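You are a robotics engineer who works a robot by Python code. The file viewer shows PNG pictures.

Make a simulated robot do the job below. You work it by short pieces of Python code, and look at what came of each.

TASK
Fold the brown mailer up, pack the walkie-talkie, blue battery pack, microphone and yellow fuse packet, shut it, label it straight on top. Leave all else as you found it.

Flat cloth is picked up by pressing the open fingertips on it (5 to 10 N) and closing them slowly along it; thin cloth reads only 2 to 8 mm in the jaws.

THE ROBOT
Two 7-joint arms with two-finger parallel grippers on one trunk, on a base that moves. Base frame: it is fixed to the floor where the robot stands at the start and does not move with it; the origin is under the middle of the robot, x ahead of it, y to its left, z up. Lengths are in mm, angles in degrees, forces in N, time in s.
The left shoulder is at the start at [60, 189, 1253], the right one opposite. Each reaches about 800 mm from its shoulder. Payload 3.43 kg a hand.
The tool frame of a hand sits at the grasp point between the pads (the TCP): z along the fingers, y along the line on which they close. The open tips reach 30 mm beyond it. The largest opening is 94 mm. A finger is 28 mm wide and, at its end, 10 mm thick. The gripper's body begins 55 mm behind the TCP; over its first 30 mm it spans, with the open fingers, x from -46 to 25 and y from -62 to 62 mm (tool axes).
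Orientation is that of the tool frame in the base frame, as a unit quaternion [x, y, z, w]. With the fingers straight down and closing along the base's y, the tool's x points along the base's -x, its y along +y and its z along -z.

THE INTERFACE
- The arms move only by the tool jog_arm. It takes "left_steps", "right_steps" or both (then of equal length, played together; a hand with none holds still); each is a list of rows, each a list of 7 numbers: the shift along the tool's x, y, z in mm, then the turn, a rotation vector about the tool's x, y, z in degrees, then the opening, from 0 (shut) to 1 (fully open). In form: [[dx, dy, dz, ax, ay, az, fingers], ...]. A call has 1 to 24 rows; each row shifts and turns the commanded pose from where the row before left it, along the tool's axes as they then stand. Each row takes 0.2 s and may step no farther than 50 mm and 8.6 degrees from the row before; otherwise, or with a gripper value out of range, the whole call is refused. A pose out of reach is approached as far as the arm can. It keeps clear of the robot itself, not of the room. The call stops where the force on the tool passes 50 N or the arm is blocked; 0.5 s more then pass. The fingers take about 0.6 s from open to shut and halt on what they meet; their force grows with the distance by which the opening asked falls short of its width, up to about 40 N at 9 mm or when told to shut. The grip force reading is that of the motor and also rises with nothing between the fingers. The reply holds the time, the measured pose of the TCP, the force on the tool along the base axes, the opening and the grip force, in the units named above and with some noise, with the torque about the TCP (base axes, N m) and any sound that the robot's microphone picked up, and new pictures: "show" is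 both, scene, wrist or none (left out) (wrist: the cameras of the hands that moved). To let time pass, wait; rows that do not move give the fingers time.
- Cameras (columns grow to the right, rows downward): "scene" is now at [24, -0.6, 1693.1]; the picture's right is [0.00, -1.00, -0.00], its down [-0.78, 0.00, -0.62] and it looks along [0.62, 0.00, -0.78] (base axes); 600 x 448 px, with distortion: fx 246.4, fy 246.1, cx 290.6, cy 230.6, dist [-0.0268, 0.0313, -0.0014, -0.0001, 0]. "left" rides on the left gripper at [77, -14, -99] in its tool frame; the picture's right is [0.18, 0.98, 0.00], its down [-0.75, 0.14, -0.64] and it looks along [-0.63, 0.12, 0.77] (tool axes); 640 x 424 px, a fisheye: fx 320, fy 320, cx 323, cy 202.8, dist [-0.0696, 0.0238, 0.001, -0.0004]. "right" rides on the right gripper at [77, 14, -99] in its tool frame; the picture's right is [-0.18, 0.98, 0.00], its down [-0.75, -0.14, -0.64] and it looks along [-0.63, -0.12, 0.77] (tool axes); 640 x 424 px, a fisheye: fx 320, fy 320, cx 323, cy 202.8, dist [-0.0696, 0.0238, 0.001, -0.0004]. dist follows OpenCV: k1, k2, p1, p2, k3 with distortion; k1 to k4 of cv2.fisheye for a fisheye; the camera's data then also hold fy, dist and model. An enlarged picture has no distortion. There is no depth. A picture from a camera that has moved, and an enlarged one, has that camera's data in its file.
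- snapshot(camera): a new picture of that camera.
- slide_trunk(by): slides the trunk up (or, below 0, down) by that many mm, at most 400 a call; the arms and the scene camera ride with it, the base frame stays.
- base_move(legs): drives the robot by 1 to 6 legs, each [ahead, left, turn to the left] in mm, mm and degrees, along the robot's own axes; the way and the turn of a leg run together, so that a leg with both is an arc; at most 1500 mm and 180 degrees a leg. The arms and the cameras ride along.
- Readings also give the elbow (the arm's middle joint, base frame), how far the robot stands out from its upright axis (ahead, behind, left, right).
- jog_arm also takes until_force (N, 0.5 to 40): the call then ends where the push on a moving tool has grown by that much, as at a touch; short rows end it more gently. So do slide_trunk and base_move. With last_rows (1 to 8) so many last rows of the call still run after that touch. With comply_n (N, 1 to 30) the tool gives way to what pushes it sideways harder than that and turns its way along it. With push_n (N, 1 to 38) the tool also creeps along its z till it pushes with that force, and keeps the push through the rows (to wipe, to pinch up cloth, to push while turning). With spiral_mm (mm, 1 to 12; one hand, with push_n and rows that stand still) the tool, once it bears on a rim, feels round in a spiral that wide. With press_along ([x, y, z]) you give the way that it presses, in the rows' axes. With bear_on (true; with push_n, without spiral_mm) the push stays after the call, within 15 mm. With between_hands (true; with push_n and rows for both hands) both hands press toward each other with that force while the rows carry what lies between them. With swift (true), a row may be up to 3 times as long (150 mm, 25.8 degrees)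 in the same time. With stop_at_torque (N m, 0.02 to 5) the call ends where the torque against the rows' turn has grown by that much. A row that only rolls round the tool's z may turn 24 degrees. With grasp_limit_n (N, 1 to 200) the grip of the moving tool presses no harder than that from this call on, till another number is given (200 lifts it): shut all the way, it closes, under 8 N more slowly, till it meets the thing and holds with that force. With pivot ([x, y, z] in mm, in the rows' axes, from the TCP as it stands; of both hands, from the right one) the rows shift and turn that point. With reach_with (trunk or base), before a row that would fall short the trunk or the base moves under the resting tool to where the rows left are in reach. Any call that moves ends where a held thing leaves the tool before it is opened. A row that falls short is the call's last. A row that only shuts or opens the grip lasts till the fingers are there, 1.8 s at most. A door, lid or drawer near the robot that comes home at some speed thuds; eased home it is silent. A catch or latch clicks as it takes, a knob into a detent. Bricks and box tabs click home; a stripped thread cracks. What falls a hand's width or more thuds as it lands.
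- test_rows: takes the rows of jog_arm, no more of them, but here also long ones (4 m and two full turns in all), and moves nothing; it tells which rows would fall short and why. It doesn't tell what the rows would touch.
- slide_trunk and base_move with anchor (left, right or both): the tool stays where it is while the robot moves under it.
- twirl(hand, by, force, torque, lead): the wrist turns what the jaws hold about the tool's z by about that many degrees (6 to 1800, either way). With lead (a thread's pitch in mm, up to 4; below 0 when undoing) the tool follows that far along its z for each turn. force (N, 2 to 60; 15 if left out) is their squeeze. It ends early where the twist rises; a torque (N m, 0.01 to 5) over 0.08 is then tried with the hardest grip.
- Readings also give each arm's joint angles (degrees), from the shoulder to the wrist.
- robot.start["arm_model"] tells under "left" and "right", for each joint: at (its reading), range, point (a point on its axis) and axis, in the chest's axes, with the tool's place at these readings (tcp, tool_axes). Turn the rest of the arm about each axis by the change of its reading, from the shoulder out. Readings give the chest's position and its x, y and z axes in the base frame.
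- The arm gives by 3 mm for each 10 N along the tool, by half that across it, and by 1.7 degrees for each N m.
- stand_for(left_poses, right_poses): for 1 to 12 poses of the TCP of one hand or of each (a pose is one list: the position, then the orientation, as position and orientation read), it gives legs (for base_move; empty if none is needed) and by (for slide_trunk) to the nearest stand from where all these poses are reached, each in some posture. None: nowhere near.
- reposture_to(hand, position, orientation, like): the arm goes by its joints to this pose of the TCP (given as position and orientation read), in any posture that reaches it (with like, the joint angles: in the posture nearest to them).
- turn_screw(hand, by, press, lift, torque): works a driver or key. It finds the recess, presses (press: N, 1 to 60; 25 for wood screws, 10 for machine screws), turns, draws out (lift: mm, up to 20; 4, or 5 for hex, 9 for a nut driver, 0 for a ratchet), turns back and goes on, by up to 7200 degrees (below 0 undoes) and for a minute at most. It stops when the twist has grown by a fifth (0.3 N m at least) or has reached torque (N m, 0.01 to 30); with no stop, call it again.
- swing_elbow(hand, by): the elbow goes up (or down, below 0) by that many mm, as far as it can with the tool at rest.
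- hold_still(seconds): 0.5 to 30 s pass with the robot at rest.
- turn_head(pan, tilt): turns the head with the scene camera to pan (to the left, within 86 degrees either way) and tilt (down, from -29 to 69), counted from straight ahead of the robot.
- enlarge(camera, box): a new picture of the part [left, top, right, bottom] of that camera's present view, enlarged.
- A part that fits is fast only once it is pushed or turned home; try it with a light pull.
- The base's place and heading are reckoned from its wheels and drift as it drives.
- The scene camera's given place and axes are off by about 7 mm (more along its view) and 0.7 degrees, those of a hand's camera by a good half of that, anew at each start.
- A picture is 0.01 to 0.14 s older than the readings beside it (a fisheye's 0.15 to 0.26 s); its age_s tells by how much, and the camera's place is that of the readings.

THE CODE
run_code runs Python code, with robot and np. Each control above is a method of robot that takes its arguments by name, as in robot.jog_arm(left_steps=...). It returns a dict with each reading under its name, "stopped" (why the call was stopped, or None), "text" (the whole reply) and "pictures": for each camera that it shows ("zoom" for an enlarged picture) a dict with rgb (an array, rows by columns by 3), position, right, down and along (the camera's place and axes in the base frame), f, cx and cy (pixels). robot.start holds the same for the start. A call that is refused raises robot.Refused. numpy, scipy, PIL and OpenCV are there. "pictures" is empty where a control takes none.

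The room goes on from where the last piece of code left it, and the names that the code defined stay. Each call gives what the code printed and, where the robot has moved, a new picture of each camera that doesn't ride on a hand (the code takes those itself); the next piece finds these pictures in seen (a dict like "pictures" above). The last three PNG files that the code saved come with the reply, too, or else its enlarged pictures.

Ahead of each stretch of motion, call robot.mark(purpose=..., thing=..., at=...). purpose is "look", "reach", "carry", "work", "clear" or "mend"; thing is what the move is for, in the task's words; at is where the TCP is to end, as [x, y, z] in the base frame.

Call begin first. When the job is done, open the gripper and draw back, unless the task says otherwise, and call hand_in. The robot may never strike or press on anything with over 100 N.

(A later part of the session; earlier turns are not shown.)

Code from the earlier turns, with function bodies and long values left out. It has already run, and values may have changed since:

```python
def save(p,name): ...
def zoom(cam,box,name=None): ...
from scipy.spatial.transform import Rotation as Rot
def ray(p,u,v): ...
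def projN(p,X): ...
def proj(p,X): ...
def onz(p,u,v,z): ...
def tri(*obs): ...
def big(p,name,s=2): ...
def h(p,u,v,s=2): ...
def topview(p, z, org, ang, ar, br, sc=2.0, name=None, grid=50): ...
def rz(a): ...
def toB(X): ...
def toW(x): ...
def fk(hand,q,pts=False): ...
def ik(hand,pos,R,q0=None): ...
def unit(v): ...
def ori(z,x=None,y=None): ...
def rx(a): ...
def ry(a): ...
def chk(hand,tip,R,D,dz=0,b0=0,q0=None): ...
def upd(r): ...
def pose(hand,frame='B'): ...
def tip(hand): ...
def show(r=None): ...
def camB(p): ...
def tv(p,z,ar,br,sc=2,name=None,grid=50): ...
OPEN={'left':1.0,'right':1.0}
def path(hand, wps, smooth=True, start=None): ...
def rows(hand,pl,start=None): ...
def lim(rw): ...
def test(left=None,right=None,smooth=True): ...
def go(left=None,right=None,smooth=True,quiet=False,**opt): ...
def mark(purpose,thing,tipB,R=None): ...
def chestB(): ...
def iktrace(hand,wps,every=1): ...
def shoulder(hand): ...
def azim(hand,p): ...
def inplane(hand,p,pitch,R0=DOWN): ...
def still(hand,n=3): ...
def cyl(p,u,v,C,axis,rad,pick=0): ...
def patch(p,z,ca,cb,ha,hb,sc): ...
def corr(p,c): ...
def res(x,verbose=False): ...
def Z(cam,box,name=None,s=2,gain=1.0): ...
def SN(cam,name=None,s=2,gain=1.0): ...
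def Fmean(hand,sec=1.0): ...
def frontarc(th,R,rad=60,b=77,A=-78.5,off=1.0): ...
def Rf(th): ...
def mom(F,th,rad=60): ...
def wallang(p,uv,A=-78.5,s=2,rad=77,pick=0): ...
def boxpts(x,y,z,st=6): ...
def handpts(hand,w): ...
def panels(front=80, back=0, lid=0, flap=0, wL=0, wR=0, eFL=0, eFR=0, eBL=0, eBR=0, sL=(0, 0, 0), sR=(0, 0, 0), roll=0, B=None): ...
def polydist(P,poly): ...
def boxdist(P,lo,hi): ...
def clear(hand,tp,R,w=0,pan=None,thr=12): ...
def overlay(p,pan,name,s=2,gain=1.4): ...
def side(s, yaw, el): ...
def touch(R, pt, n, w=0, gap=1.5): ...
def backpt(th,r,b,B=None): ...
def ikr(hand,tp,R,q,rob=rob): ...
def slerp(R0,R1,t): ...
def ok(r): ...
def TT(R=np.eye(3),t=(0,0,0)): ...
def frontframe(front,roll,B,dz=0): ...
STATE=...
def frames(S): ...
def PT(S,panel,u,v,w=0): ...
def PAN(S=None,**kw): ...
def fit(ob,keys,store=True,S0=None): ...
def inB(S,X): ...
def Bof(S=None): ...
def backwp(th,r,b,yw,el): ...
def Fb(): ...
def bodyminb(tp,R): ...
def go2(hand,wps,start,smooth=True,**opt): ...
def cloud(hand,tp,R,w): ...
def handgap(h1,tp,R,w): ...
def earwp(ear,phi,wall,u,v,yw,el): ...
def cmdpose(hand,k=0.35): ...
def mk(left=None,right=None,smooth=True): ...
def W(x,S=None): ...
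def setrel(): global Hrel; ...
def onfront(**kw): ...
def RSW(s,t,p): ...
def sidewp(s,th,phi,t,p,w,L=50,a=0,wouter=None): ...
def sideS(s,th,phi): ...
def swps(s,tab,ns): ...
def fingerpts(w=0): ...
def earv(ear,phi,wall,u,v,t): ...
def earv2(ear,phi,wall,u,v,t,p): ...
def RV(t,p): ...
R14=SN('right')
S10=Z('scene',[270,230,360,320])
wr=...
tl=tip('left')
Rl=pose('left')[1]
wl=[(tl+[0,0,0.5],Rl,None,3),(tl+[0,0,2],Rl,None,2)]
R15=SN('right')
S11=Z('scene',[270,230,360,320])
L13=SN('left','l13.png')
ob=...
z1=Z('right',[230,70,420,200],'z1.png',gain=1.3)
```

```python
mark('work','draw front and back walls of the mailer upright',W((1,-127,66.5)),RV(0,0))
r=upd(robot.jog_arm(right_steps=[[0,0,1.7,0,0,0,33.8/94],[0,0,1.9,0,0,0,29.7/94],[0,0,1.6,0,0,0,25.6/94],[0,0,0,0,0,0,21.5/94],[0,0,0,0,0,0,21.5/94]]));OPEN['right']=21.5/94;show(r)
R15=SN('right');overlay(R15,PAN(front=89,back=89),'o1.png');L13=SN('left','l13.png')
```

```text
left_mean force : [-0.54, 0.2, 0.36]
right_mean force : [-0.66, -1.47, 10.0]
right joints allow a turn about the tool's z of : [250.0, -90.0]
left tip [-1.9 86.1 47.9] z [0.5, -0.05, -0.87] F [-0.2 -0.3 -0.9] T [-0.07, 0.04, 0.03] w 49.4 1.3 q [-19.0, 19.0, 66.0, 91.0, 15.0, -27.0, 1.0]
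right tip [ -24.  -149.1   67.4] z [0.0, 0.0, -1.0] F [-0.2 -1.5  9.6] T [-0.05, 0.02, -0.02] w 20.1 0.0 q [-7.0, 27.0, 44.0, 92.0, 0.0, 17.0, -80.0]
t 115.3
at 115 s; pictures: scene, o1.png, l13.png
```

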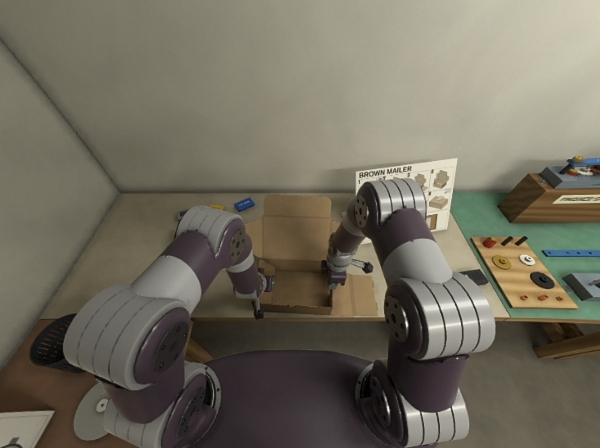

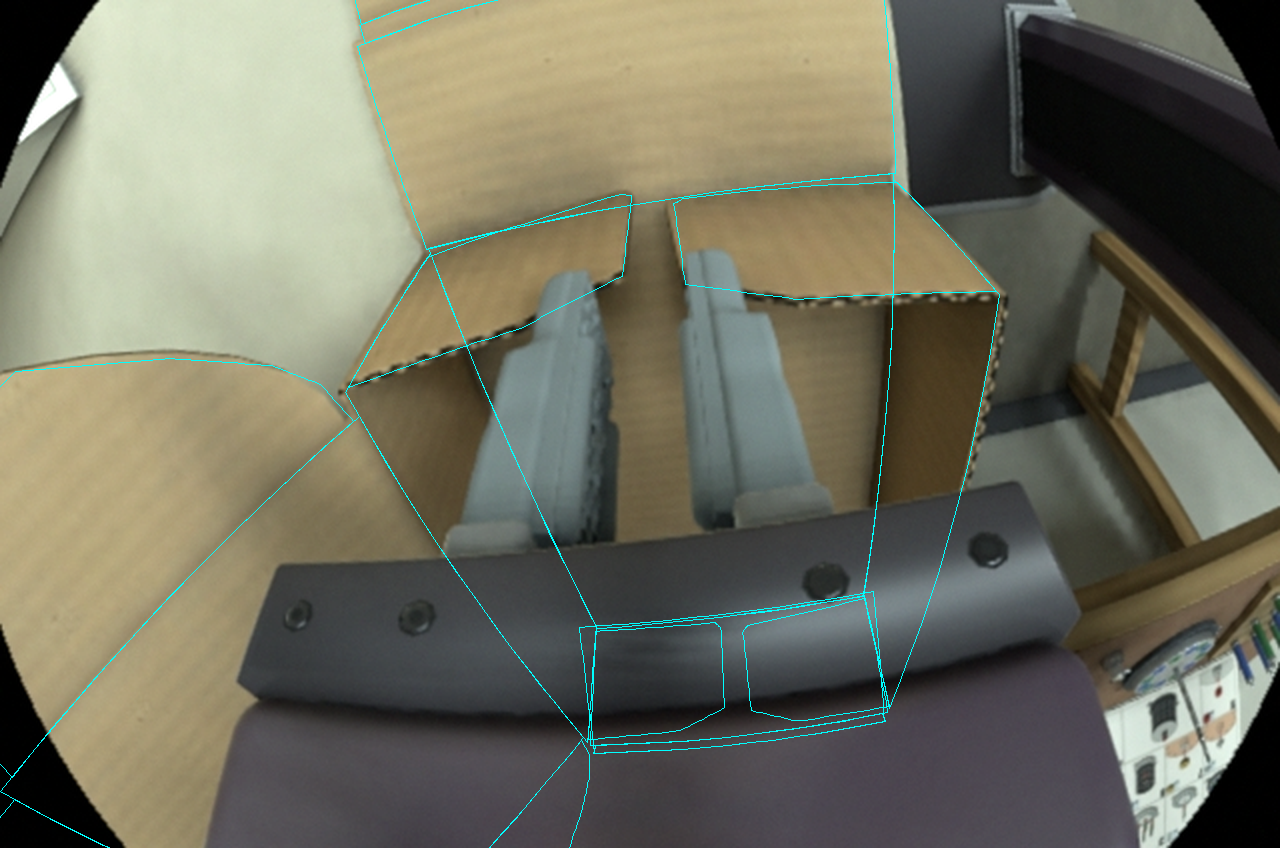

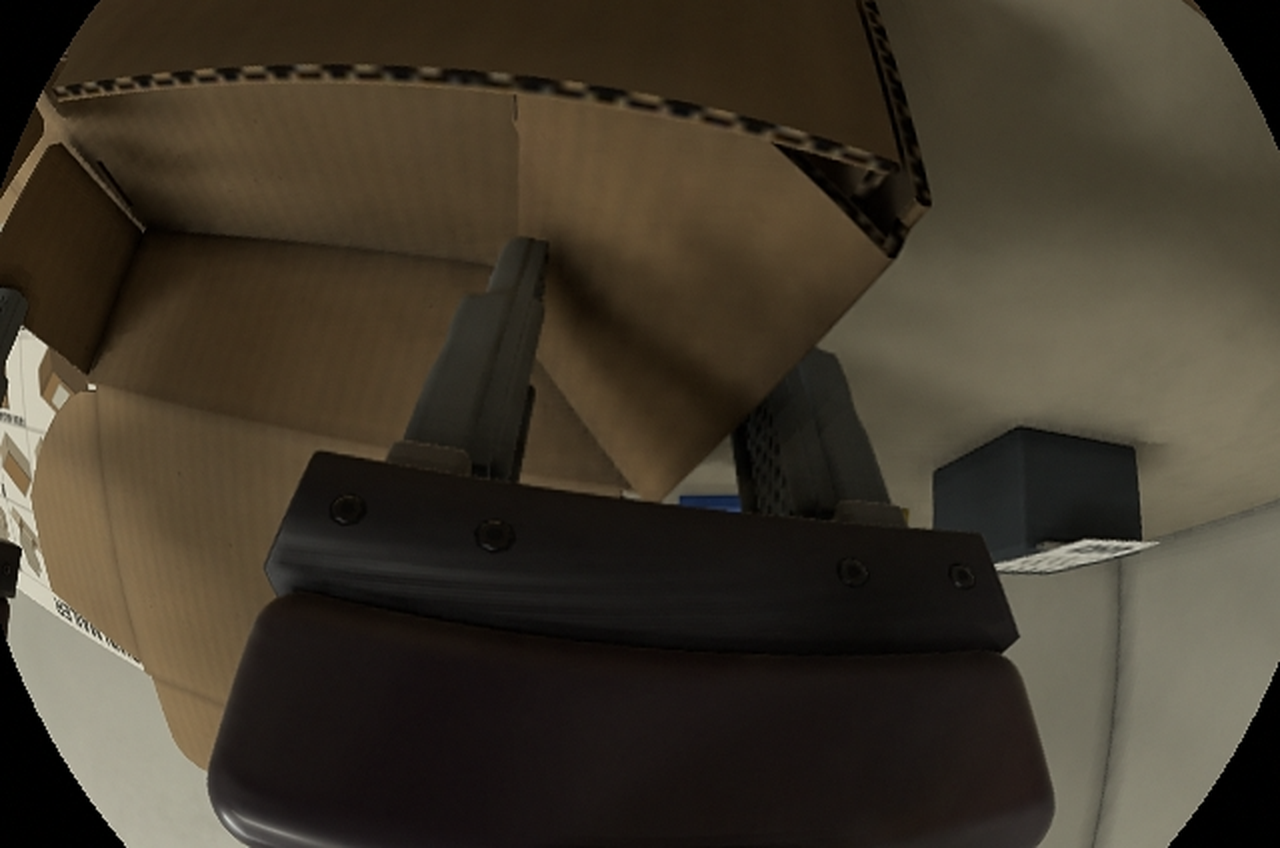

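```python
def go2(left=None,right=None,smooth=True,quiet=False,lag=1,**opt):
    # as go, but the fingers' orders come one row later (the arm lags more than the fingers)
    kw=mk(left,right,smooth)
    for k,v in kw.items():
        o=[OPEN[k[:-6]]]*lag+[x[6] for x in v]
        for i in range(lag): v.append([0]*7)
        for x,oo in zip(v,o): x[6]=oo
    r=upd(robot.jog_arm(**kw,**opt))
    for k,v in kw.items(): OPEN[k[:-6]]=v[-1][6]
    if not quiet: show(r)
    return r
STATE.update(a=-17.6,b=-22.8,front=88.5,back=88.5)
Rl=RSW(1,0,30)
wl=[(W((10,116.3,40)),Rl,29/94,4),(W((10,122.3,34)),Rl,16.5/94,3),(W((10,124.8,31)),Rl,0,2),(None,None,0,3)]
mark('work','left inner wall of the mailer',wl[2][0],Rl)
r=go2(left=wl,grasp_limit_n=25);print([ (k,r[k]) for k in r if 'sound' in k or 'hear' in k]);print(r['text'][-500:])
L14=SN('left','l14.png',gain=1.3);S12=Z('scene',[240,230,330,320],'s12.png',gain=1.4)
```

```text
left_mean force : [-1.54, -0.8, 10.54]
right_mean force : [0.11, -0.09, 9.65]
left joints allow a turn about the tool's z of : [170.0, -180.0]
left tip [ -0.4 101.   34. ] z [0.5, -0.02, -0.86] F [-2.1 -0.1  9.1] T [-0.17, 0.08, -0.02] w 13.3 21.7 q [-17.0, 22.0, 67.0, 89.0, 15.0, -29.0, -1.0]
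right tip [ -23.9 -149.3   67.4] z [0.01, 0.0, -1.0] F [-0.8 -0.1  9.5] T [-0.11, -0.05, 0.0] w 20.7 0.1 q [-7.0, 27.0, 44.0, 92.0, 0.0, 16.0, -80.0]
t 118.0
[]
0.08, 0.0]
right_gripper_width: 20.7
right_finger_force: 0.1
right_joint angles: [-7.1, 27.3, 44.0, 91.8, 0.5, 16.5, -80.2]
right_elbow: [529.9, 20.4, 1416.2]
left joints allow a turn about the tool's z of: [170.0, -180.0]
trunk travel left (down, up): [-825.0, 165.0]
robot x, y, heading: [208.5, 90.1, 16.2]
stands out: [454.0, 248.0, 271.0, 262.0]
chest position: [204.6, 92.1, 1253.5]
chest axes: [[0.9606, 0.2781, 0.0], [-0.2781, 0.9606, 0.0002], [0.0, -0.0002, 1.0]]
head pan, tilt: [0.0, 51.5]
at 119 s; pictures: scene, l14.png, s12.png
```

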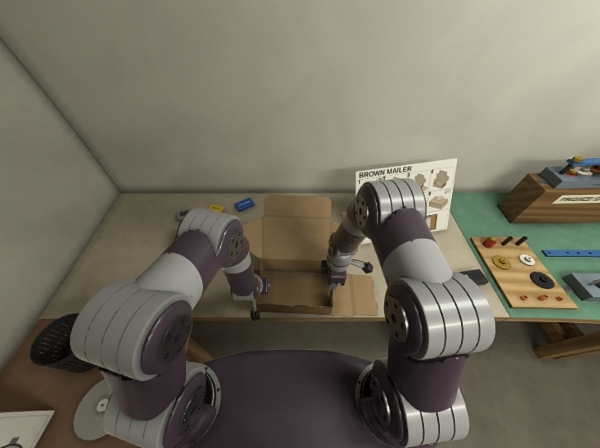

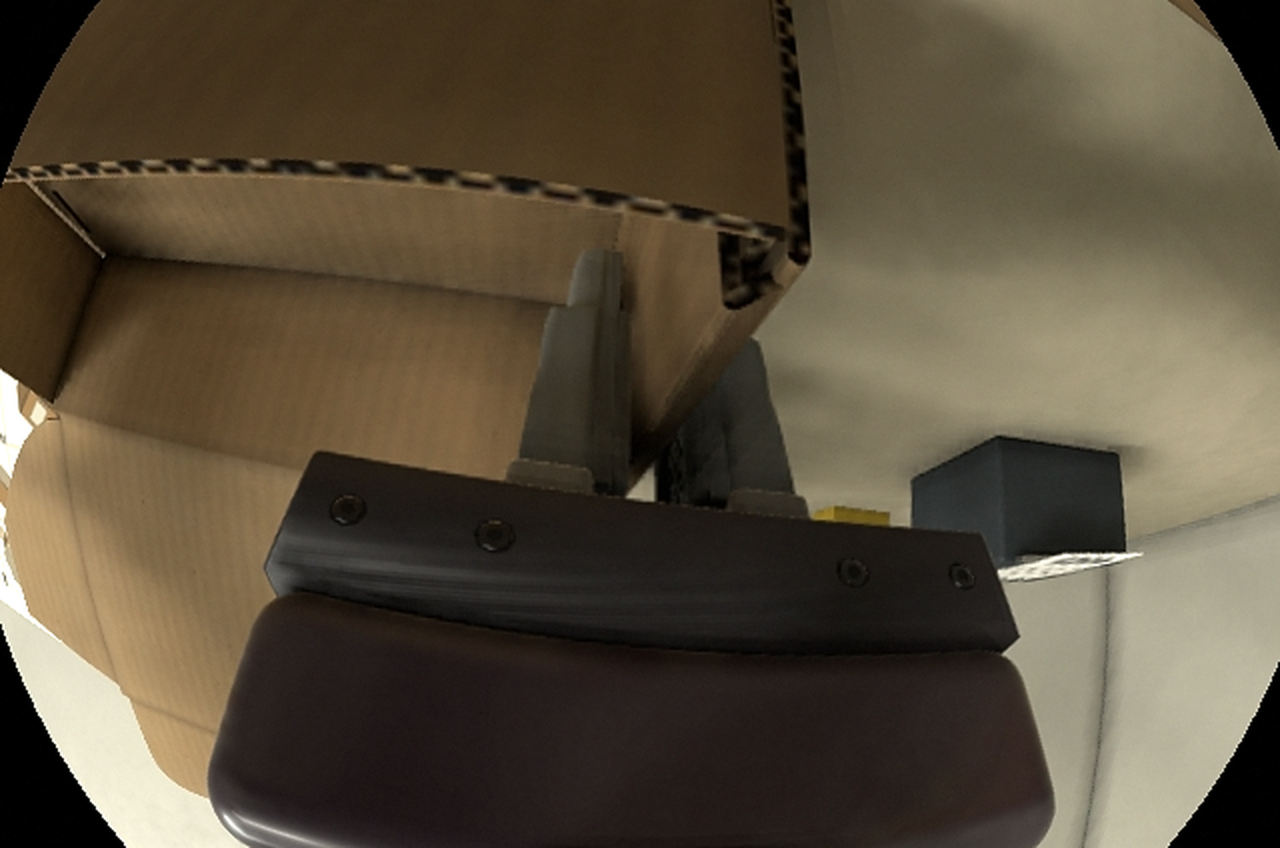

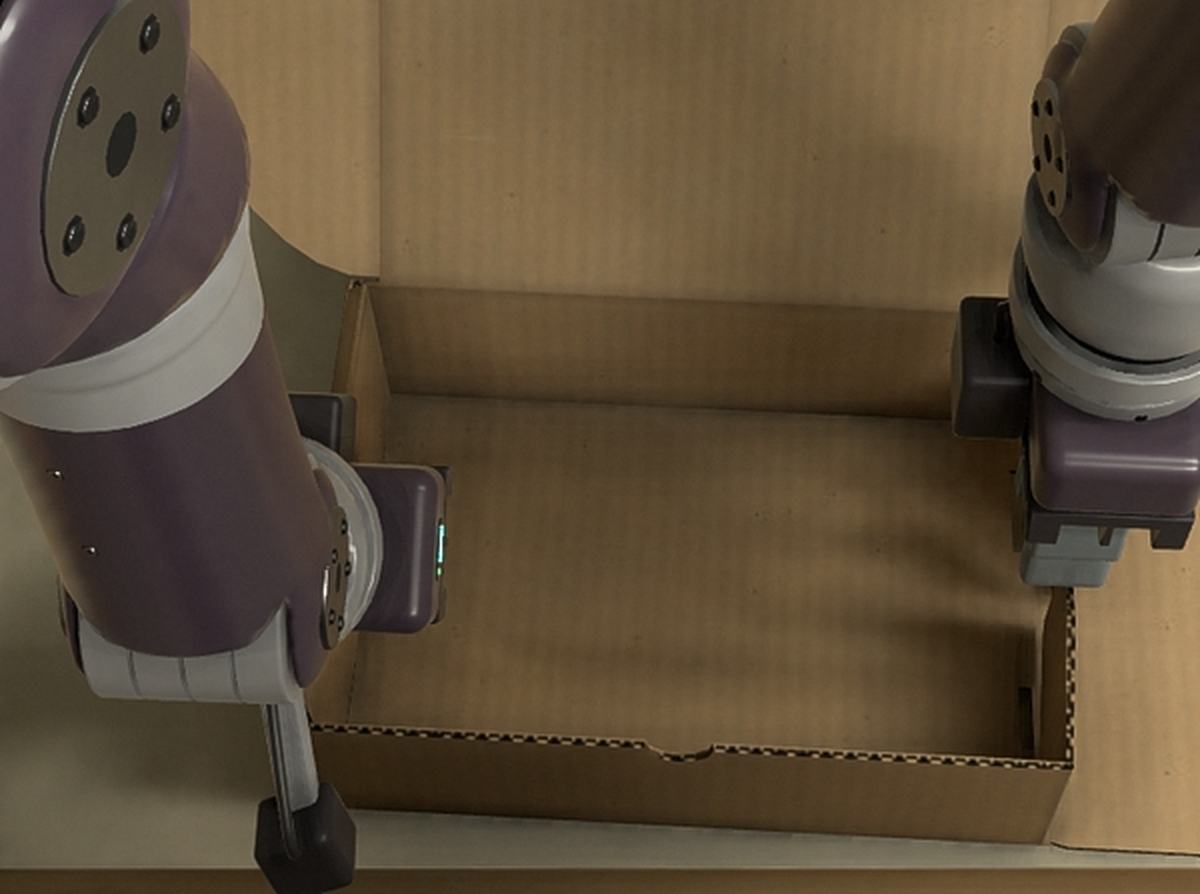

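```python
print([k for k in r if k not in('pictures','text')])
z1=Z('left',[335,85,425,175],'z1.png',gain=1.9,s=1)
z2=Z('scene',[255,275,285,310],'z2.png',gain=2.0,s=1)
z3=Z('left',[270,90,340,160],'z3.png',gain=1.9,s=1)
```

```text
['stopped', 't', 'left_position', 'left_orientation', 'left_contact_force', 'left_mean force', 'left_ft_torque', 'left_gripper_width', 'left_finger_force', 'left_joint angles', 'left_elbow', 'right_position', 'right_orientation', 'right_contact_force', 'right_mean force', 'right_ft_torque', 'right_gripper_width', 'right_finger_force', 'right_joint angles', 'right_elbow', "left joints allow a turn about the tool's z of", 'trunk travel left (down, up)', 'robot x, y, heading', 'stands out', 'chest position', 'chest axes', 'head pan, tilt']
at 119 s; pictures: z1.png, z2.png, z3.png
```

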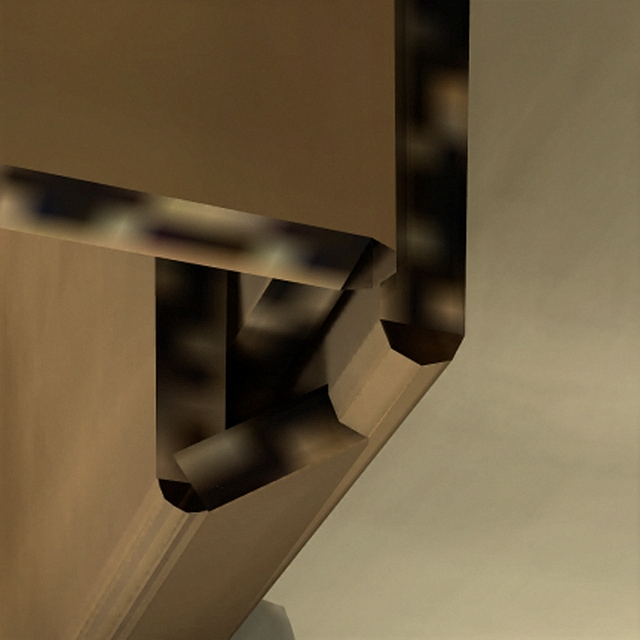

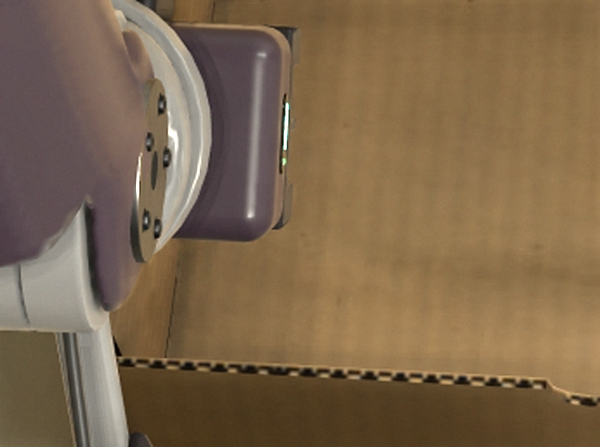

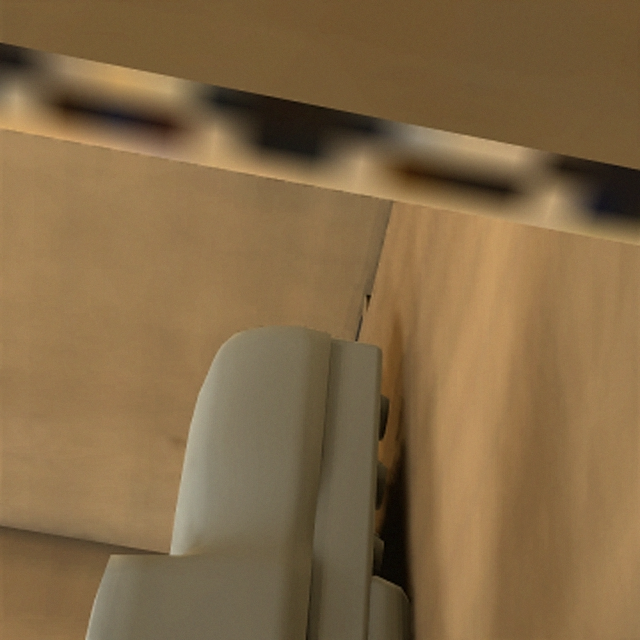

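```python
Rl=pose('left')[1];pa=Rl.T@np.array([0,0,-1.])
mark('work','press the left inner wall of the mailer home',W((10,124.8,19)),Rl)
r=upd(robot.jog_arm(left_steps=[[0,0,0,0,0,0,0]]*6,push_n=28,press_along=[float(x) for x in pa],grasp_limit_n=8));show(r);print([k for k in r if k not in('pictures','text') and not k.startswith(('left_','right_'))])
z1=Z('left',[300,100,440,240],'z1.png',gain=1.9,s=1);L15=SN('left','l15.png',gain=1.3)
```

```text
left_mean force : [-0.71, 1.98, 13.23]
right_mean force : [0.42, -0.98, 9.06]
left joints allow a turn about the tool's z of : [170.0, -180.0]
left tip [ -1.7 100.7  20.2] z [0.5, -0.03, -0.87] F [-1.5  3.4 16.9] T [-0.09, 0.41, -0.08] w 13.4 6.9 q [-17.0, 26.0, 67.0, 86.0, 14.0, -29.0, -0.0]
right tip [ -24.  -149.2   67.3] z [0.01, 0.0, -1.0] F [ 0.8 -0.9  8.6] T [-0.08, -0.04, 0.0] w 20.3 0.0 q [-7.0, 27.0, 44.0, 92.0, 0.0, 16.0, -80.0]
t 120.4
['stopped', 't', "left joints allow a turn about the tool's z of", 'trunk travel left (down, up)', 'robot x, y, heading', 'stands out', 'chest position', 'chest axes', 'head pan, tilt']
at 120 s; pictures: scene, z1.png, l15.png
```

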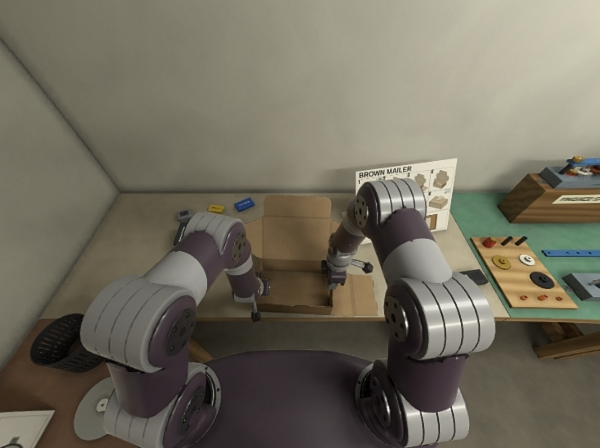

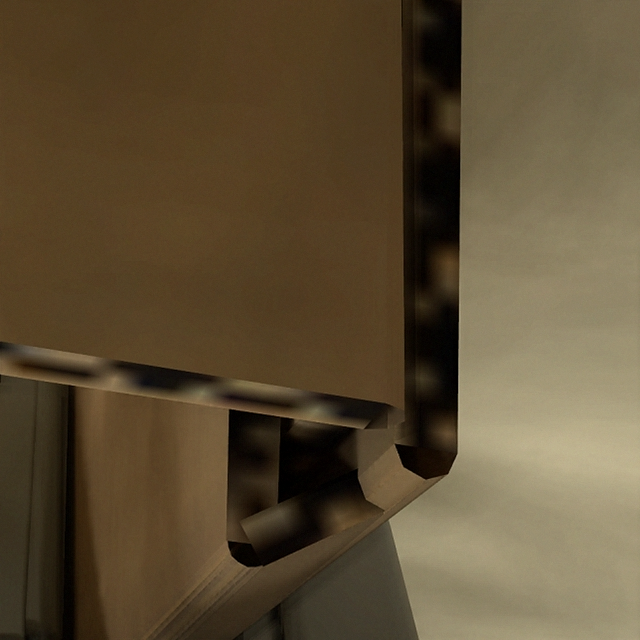

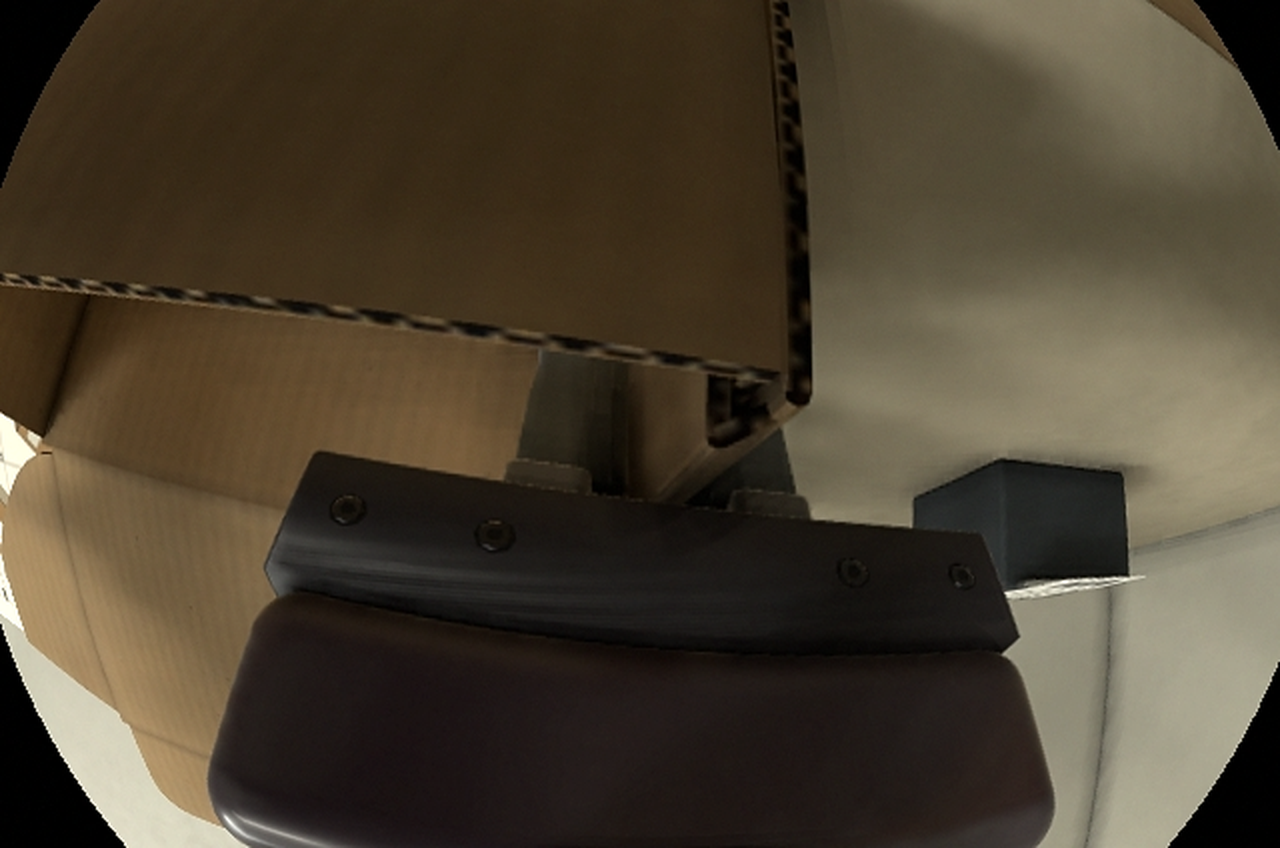

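```python
def onplane(p,uv,axis,val,S=None,s=1):
    S=S or STATE;c_,d=ray(p,(uv[0]+0.5)/s-0.5,(uv[1]+0.5)/s-0.5);c0=inB(S,c_);d0=inB(S,c_+d)-c0
    return c0+d0*(val-c0[axis])/d0[axis]
for n,uv,a in [('inner face in',(229,480),-78.5),('inner face out',(279,480),-78.5),('inner top',(245,566),-78.5),('outer in',(412,300),-82),('outer out',(460,300),-82),('outer top',(435,478),-82),('front end',(400,410),-82),('outer in low',(412,20),-82)]:
    print(n,np.round(onplane(z1,uv,0,a),1))
print('foot',np.round(onplane(z3,(392,200),2,4.5),1),np.round(onplane(z3,(368,296),2,4.5),1),np.round(onplane(z2,(175,290),2,3.5),1),np.round(onplane(z2,(166,357),2,3.5),1))
print('tip',np.round(inB(STATE,tip('left')),1),np.round(rz(-STATE['yaw'])@pose('left')[1],3))
```

```text
inner face in [-78.5 120.   77.1]
inner face out [-78.5 122.   76.8]
inner top [-78.5 120.8  80.5]
outer in [-82. 126.  70.]
outer out [-82.  128.   69.6]
outer top [-82.  127.   77.2]
front end [-82.  125.6  74.7]
outer in low [-82.  125.9  56.8]
foot [ 16.5 115.2   4.5] [ 28.8 115.    4.5] [-31.7 117.3   3.5] [-51.  117.4   3.5]
tip [  9.2 124.2  19.7] [[-0.9  0.   0.5]
 [ 0.   1.  -0. ]
 [-0.5  0.  -0.9]]
at 120 s; pictures: none, as the robot has not moved
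```

```python
z4=Z('left',[285,165,395,275],'z4.png',gain=2.5,s=2)
z5=Z('scene',[255,245,285,280],'z5.png',gain=2.0,s=2)
for y in (-6.7,6.7):
    p,R=pose('left')
    print([np.round(projN(z4,np.array([p+R@np.array([14,y,zz])]))[0]*2) for zz in(30,0,-20,-40,-55)])
```

```text
[array([ 342., -475.]), array([327., -64.]), array([314., 308.]), array([297., 803.]), array([ 280., 1298.])]
[array([ 667., -418.]), array([713.,  -2.]), array([754., 372.]), array([809., 869.]), array([ 864., 1362.])]
at 120 s; pictures: z4.png, z5.png
```

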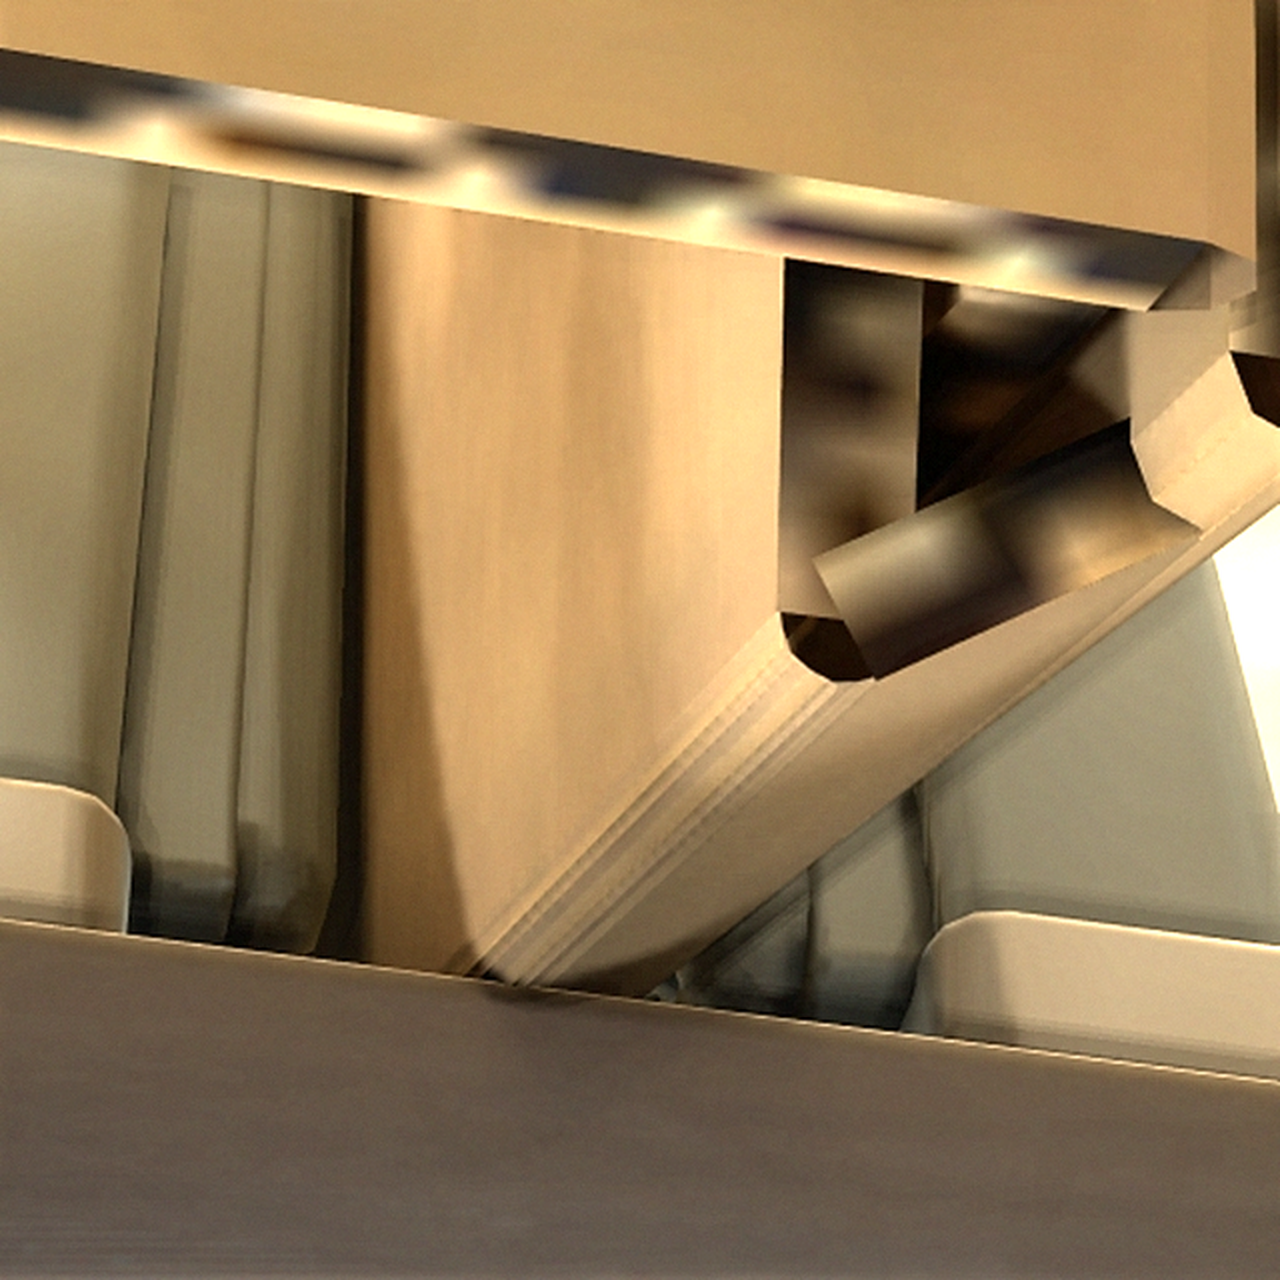

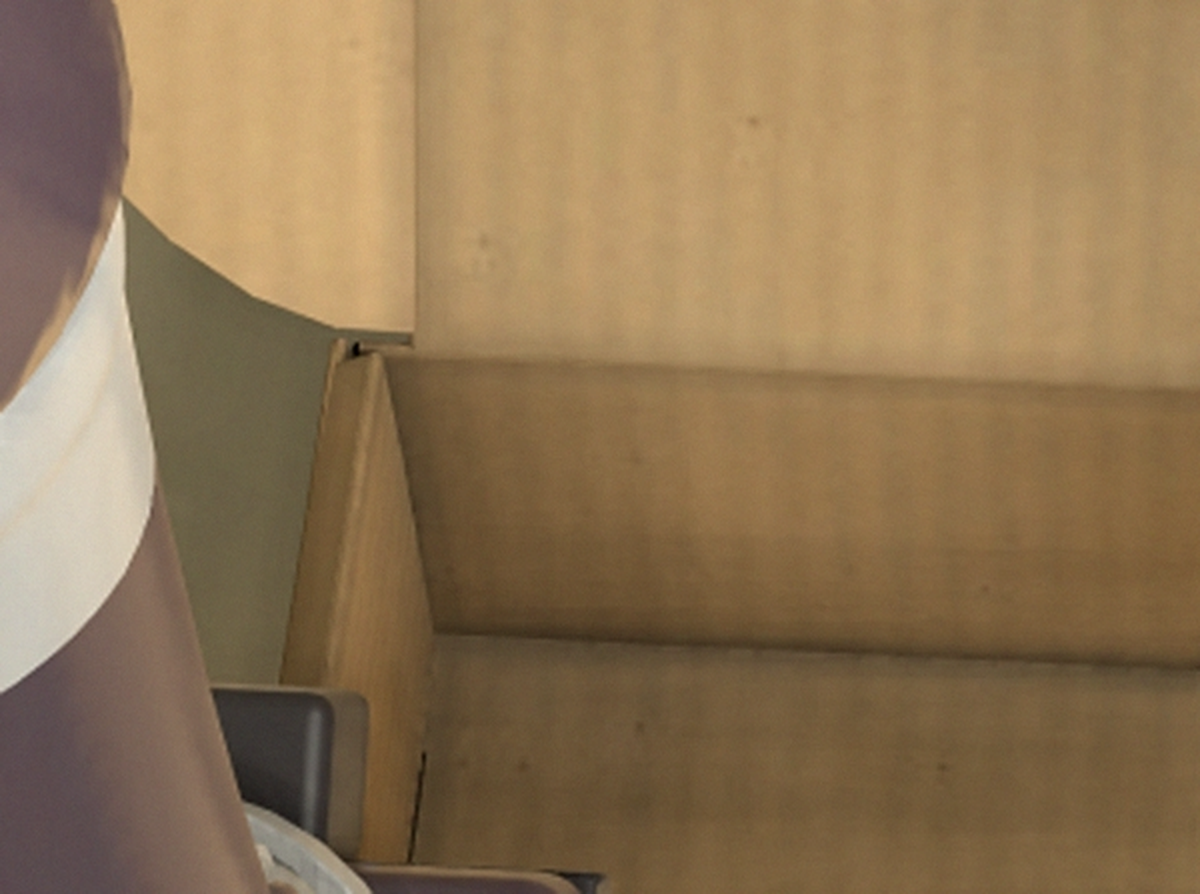

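```python
def ontool(pic,uv,hand,axis,val,s=2):
    p,R=pose(hand);c_,d=ray(pic,(uv[0]+0.5)/s-0.5,(uv[1]+0.5)/s-0.5);c0=R.T@(c_-p);d0=R.T@d
    return np.round(c0+d0*(val-c0[axis])/d0[axis],1)
print('rim in',ontool(z4,(465,975),'left',0,25),'rim out',ontool(z4,(655,995),'left',0,25))
print('inner finger',ontool(z4,(338,860),'left',0,14),ontool(z4,(352,220),'left',0,14),ontool(z4,(237,860),'left',0,14),ontool(z4,(120,800),'left',0,14))
print('outer finger',ontool(z4,(690,970),'left',0,14),ontool(z4,(808,900),'left',0,14),ontool(z4,(925,870),'left',0,14))
print('back foot',np.round(onplane(z5,(425,755),2,2.5,s=2),1),np.round(onplane(z5,(412,860),2,2.5,s=2),1),np.round(onplane(z5,(435,634),2,2.5,s=2),1))
print('back top',np.round(onplane(z5,(380,355),2,80,s=2),1),np.round(onplane(z5,(333,342),2,78,s=2),1),np.round(onplane(z5,(414,346),2,77,s=2),1))
z6=Z('left',[0,130,120,250],'z6.png',gain=2,s=1)
z7=Z('right',[100,100,420,300],'z7.png',gain=1.2,s=2)
```

```text
rim in [ 25.   -4.7 -54.6] rim out [ 25.   -0.7 -54.5]
inner finger [ 14.   -5.6 -41.7] [ 14.   -5.7 -15.4] [ 14.   -8.2 -42.1] [ 14.  -11.2 -40.6]
outer finger [ 14.    3.3 -43.9] [ 14.    6.6 -41.1] [ 14.    9.8 -39.5]
back foot [ 61.3 117.4   2.5] [ 44.1 117.3   2.5] [ 81.7 118.2   2.5]
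back top [ 81.8 119.4  80. ] [ 84.9 126.6  78. ] [ 85.4 115.2  77. ]
at 120 s; pictures: z6.png, z7.png
```

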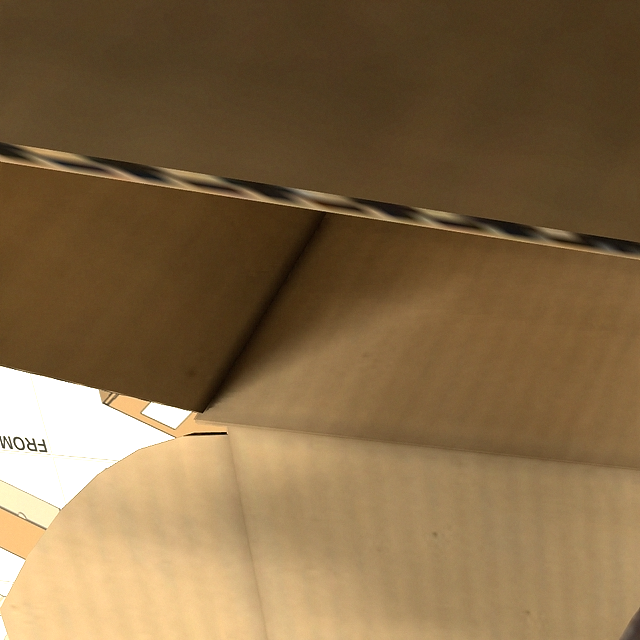

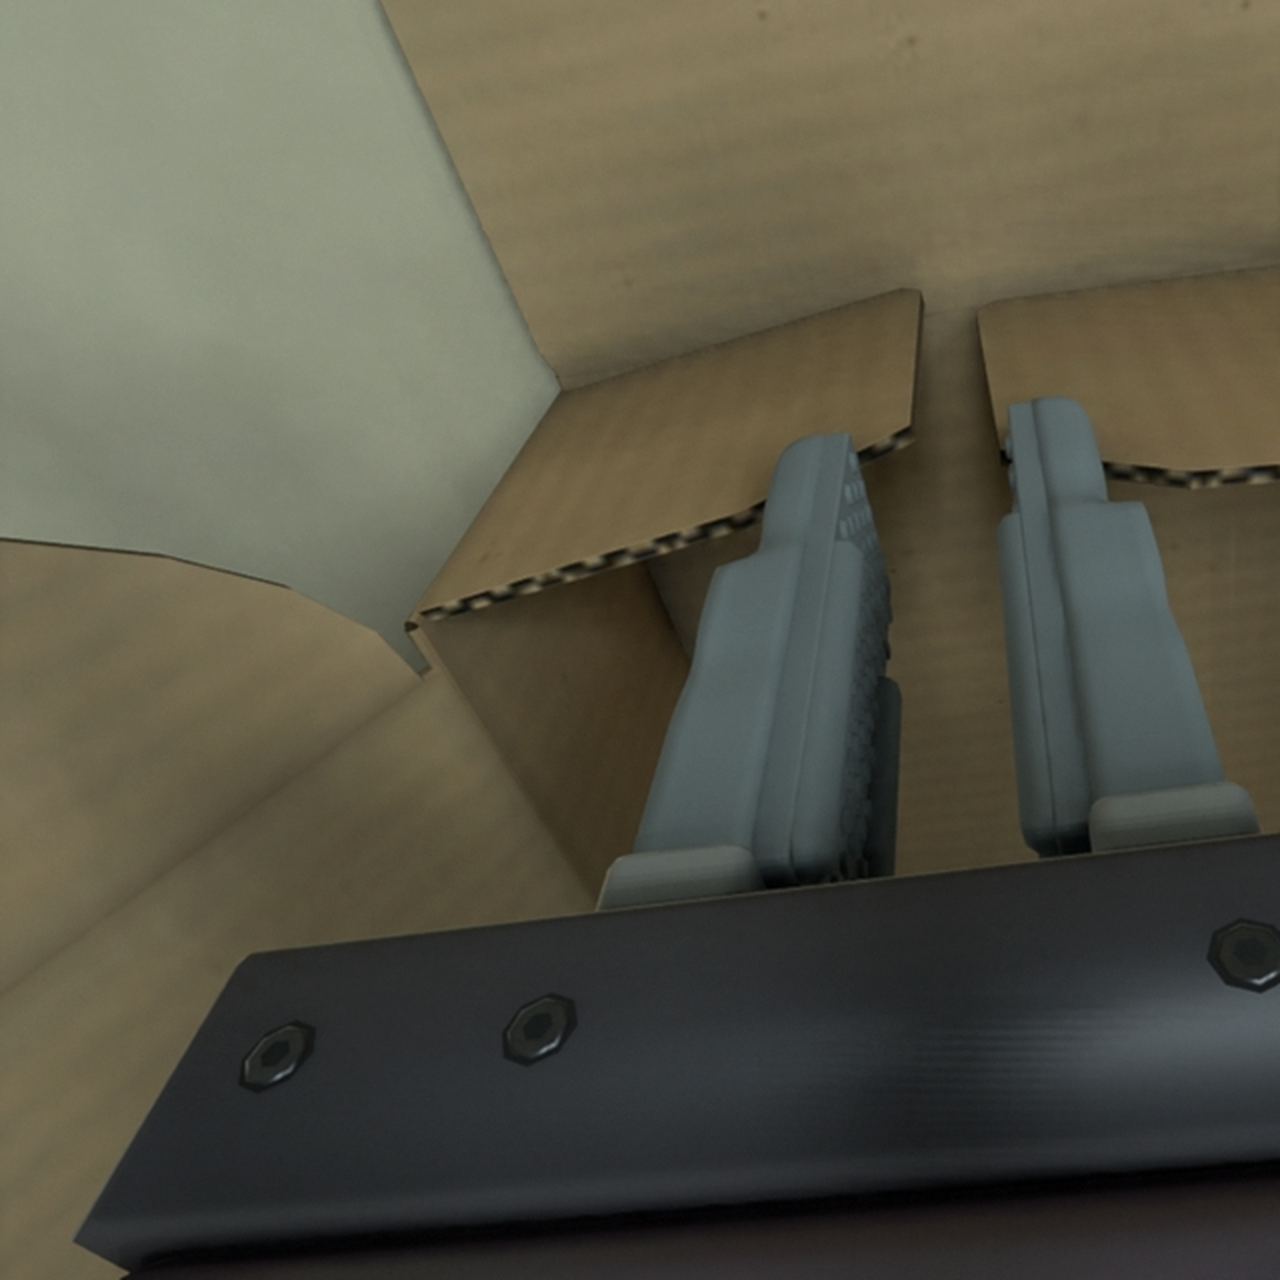

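```python
def sounds(r): return [(k,r[k]) for k in r if k not in('pictures','text','stopped','t','trunk travel left (down, up)','robot x, y, heading','stands out','chest position','chest axes','head pan, tilt') and not k.startswith(('left','right'))]
def tiltrows(hand,piv,axis,deg,n,o,still=3):
    p,R=pose(hand);seq=[]
    for i in range(1,n+1):
        Q=Rot.from_rotvec(np.radians(deg*i/n)*unit(axis)).as_matrix();seq.append((piv+Q@(p-piv),Q@R,o))
    return rows(hand,seq,(p,R))+[[0,0,0,0,0,0,o]]*still
aax=rz(STATE['yaw'])@np.array([1.,0,0])
rr=tiltrows('left',W((0,124,78)),aax,3.5,4,0,4);print(np.round(rr,2))
mark('work','press the left inner wall of the mailer home',W((10,128,19)),Rl)
r=upd(robot.jog_arm(left_steps=rr,push_n=24,press_along=[float(x) for x in pa],grasp_limit_n=14));show(r);print(sounds(r))
z1=Z('left',[300,100,440,240],'z1.png',gain=1.9,s=1);z5=Z('scene',[250,245,290,310],'z5.png',gain=2.0,s=2)
```

```text
[[-0.   0.5 -0.  -0.8  0.   0.4  0. ]
 [-0.   0.5 -0.  -0.8  0.   0.4  0. ]
 [-0.   0.5 -0.  -0.8  0.   0.4  0. ]
 [-0.   0.5 -0.  -0.8  0.   0.4  0. ]
 [ 0.   0.   0.   0.   0.   0.   0. ]
 [ 0.   0.   0.   0.   0.   0.   0. ]
 [ 0.   0.   0.   0.   0.   0.   0. ]
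 [ 0.   0.   0.   0.   0.   0.   0. ]]
left_mean force : [-2.18, 0.41, 23.67]
right_mean force : [1.66, -0.36, 8.08]
left joints allow a turn about the tool's z of : [170.0, -190.0]
left tip [ -1.7 102.6  18.4] z [0.5, 0.0, -0.87] F [-1.5  1.7 22.5] T [-0.75, 0.7, -0.27] w 13.8 17.1 q [-18.0, 26.0, 66.0, 87.0, 19.0, -29.0, -5.0]
right tip [ -24.  -149.4   67.3] z [0.01, 0.0, -1.0] F [ 2.5 -0.3  7.7] T [-0.1, -0.05, -0.01] w 20.3 0.0 q [-7.0, 27.0, 44.0, 92.0, 0.0, 16.0, -80.0]
t 122.3
[]
at 122 s; pictures: scene, z1.png, z5.png
```

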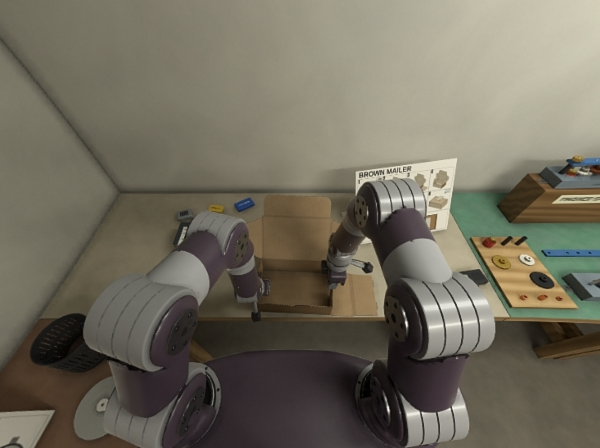

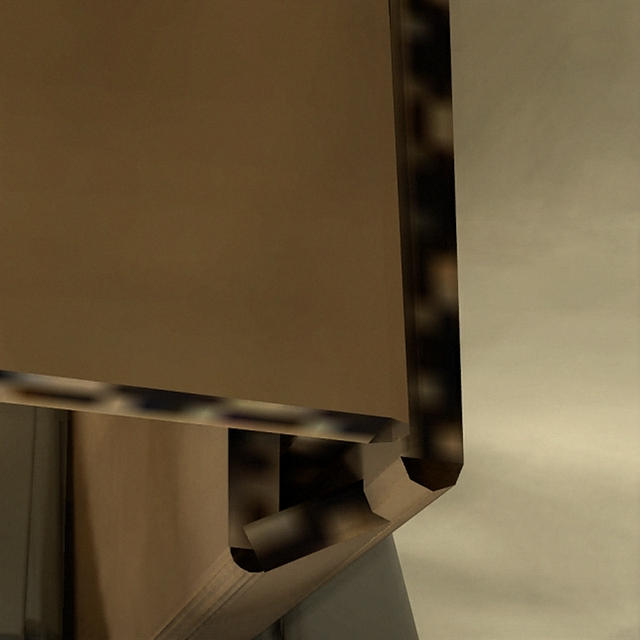

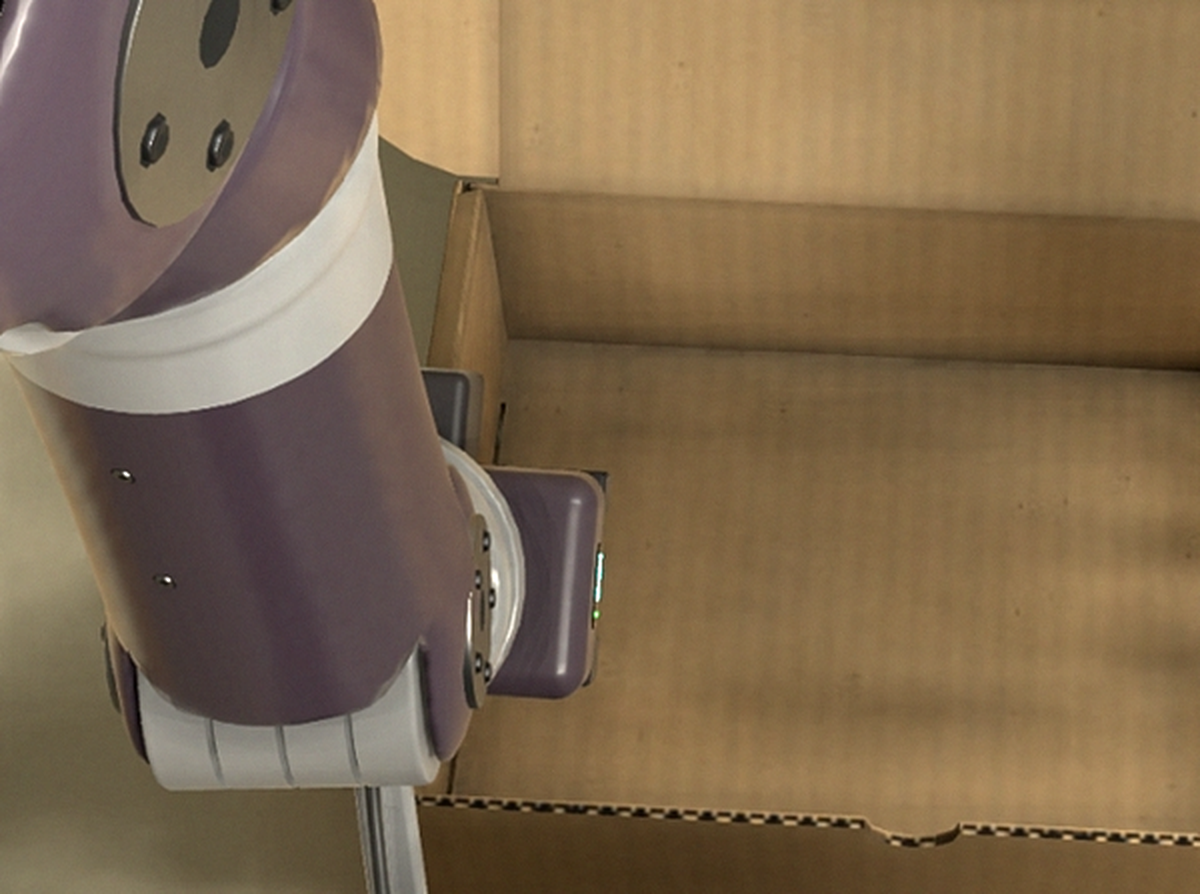

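```python
Rl=pose('left')[1];pa=Rl.T@np.array([0,0,-1.])
r=upd(robot.jog_arm(left_steps=[[0,0,0,0,0,0,0]]*7,push_n=36,press_along=[float(x) for x in pa],grasp_limit_n=5));show(r);print(sounds(r))
z1=Z('left',[300,100,440,240],'z1.png',gain=1.9,s=1);z5=Z('scene',[250,245,290,310],'z5.png',gain=2.0,s=2)
for n,uv,a in [('inner top',(245,571),-78.5),('outer top',(437,490),-82)]:
    print(n,np.round(onplane(z1,uv,0,a),1))
```

```text
left_mean force : [-1.29, -0.03, 30.67]
right_mean force : [2.04, 0.18, 7.73]
left joints allow a turn about the tool's z of : [170.0, -190.0]
heard : click, click
left tip [ -3.2 104.1  14.1] z [0.48, 0.02, -0.88] F [-0.4 -0.8 34.3] T [-0.19, 1.33, 0.0] w 15.4 4.6 q [-18.0, 28.0, 65.0, 86.0, 21.0, -28.0, -7.0]
right tip [ -24.  -149.5   67.4] z [0.01, 0.01, -1.0] F [ 2.1 -0.8  6.9] T [-0.05, -0.05, 0.01] w 20.3 0.0 q [-7.0, 27.0, 44.0, 92.0, 1.0, 16.0, -80.0]
t 123.9
[('heard', 'click, click')]
inner top [-78.5 120.3  78. ]
outer top [-82.  126.7  75.3]
at 124 s; pictures: scene, z1.png, z5.png
```

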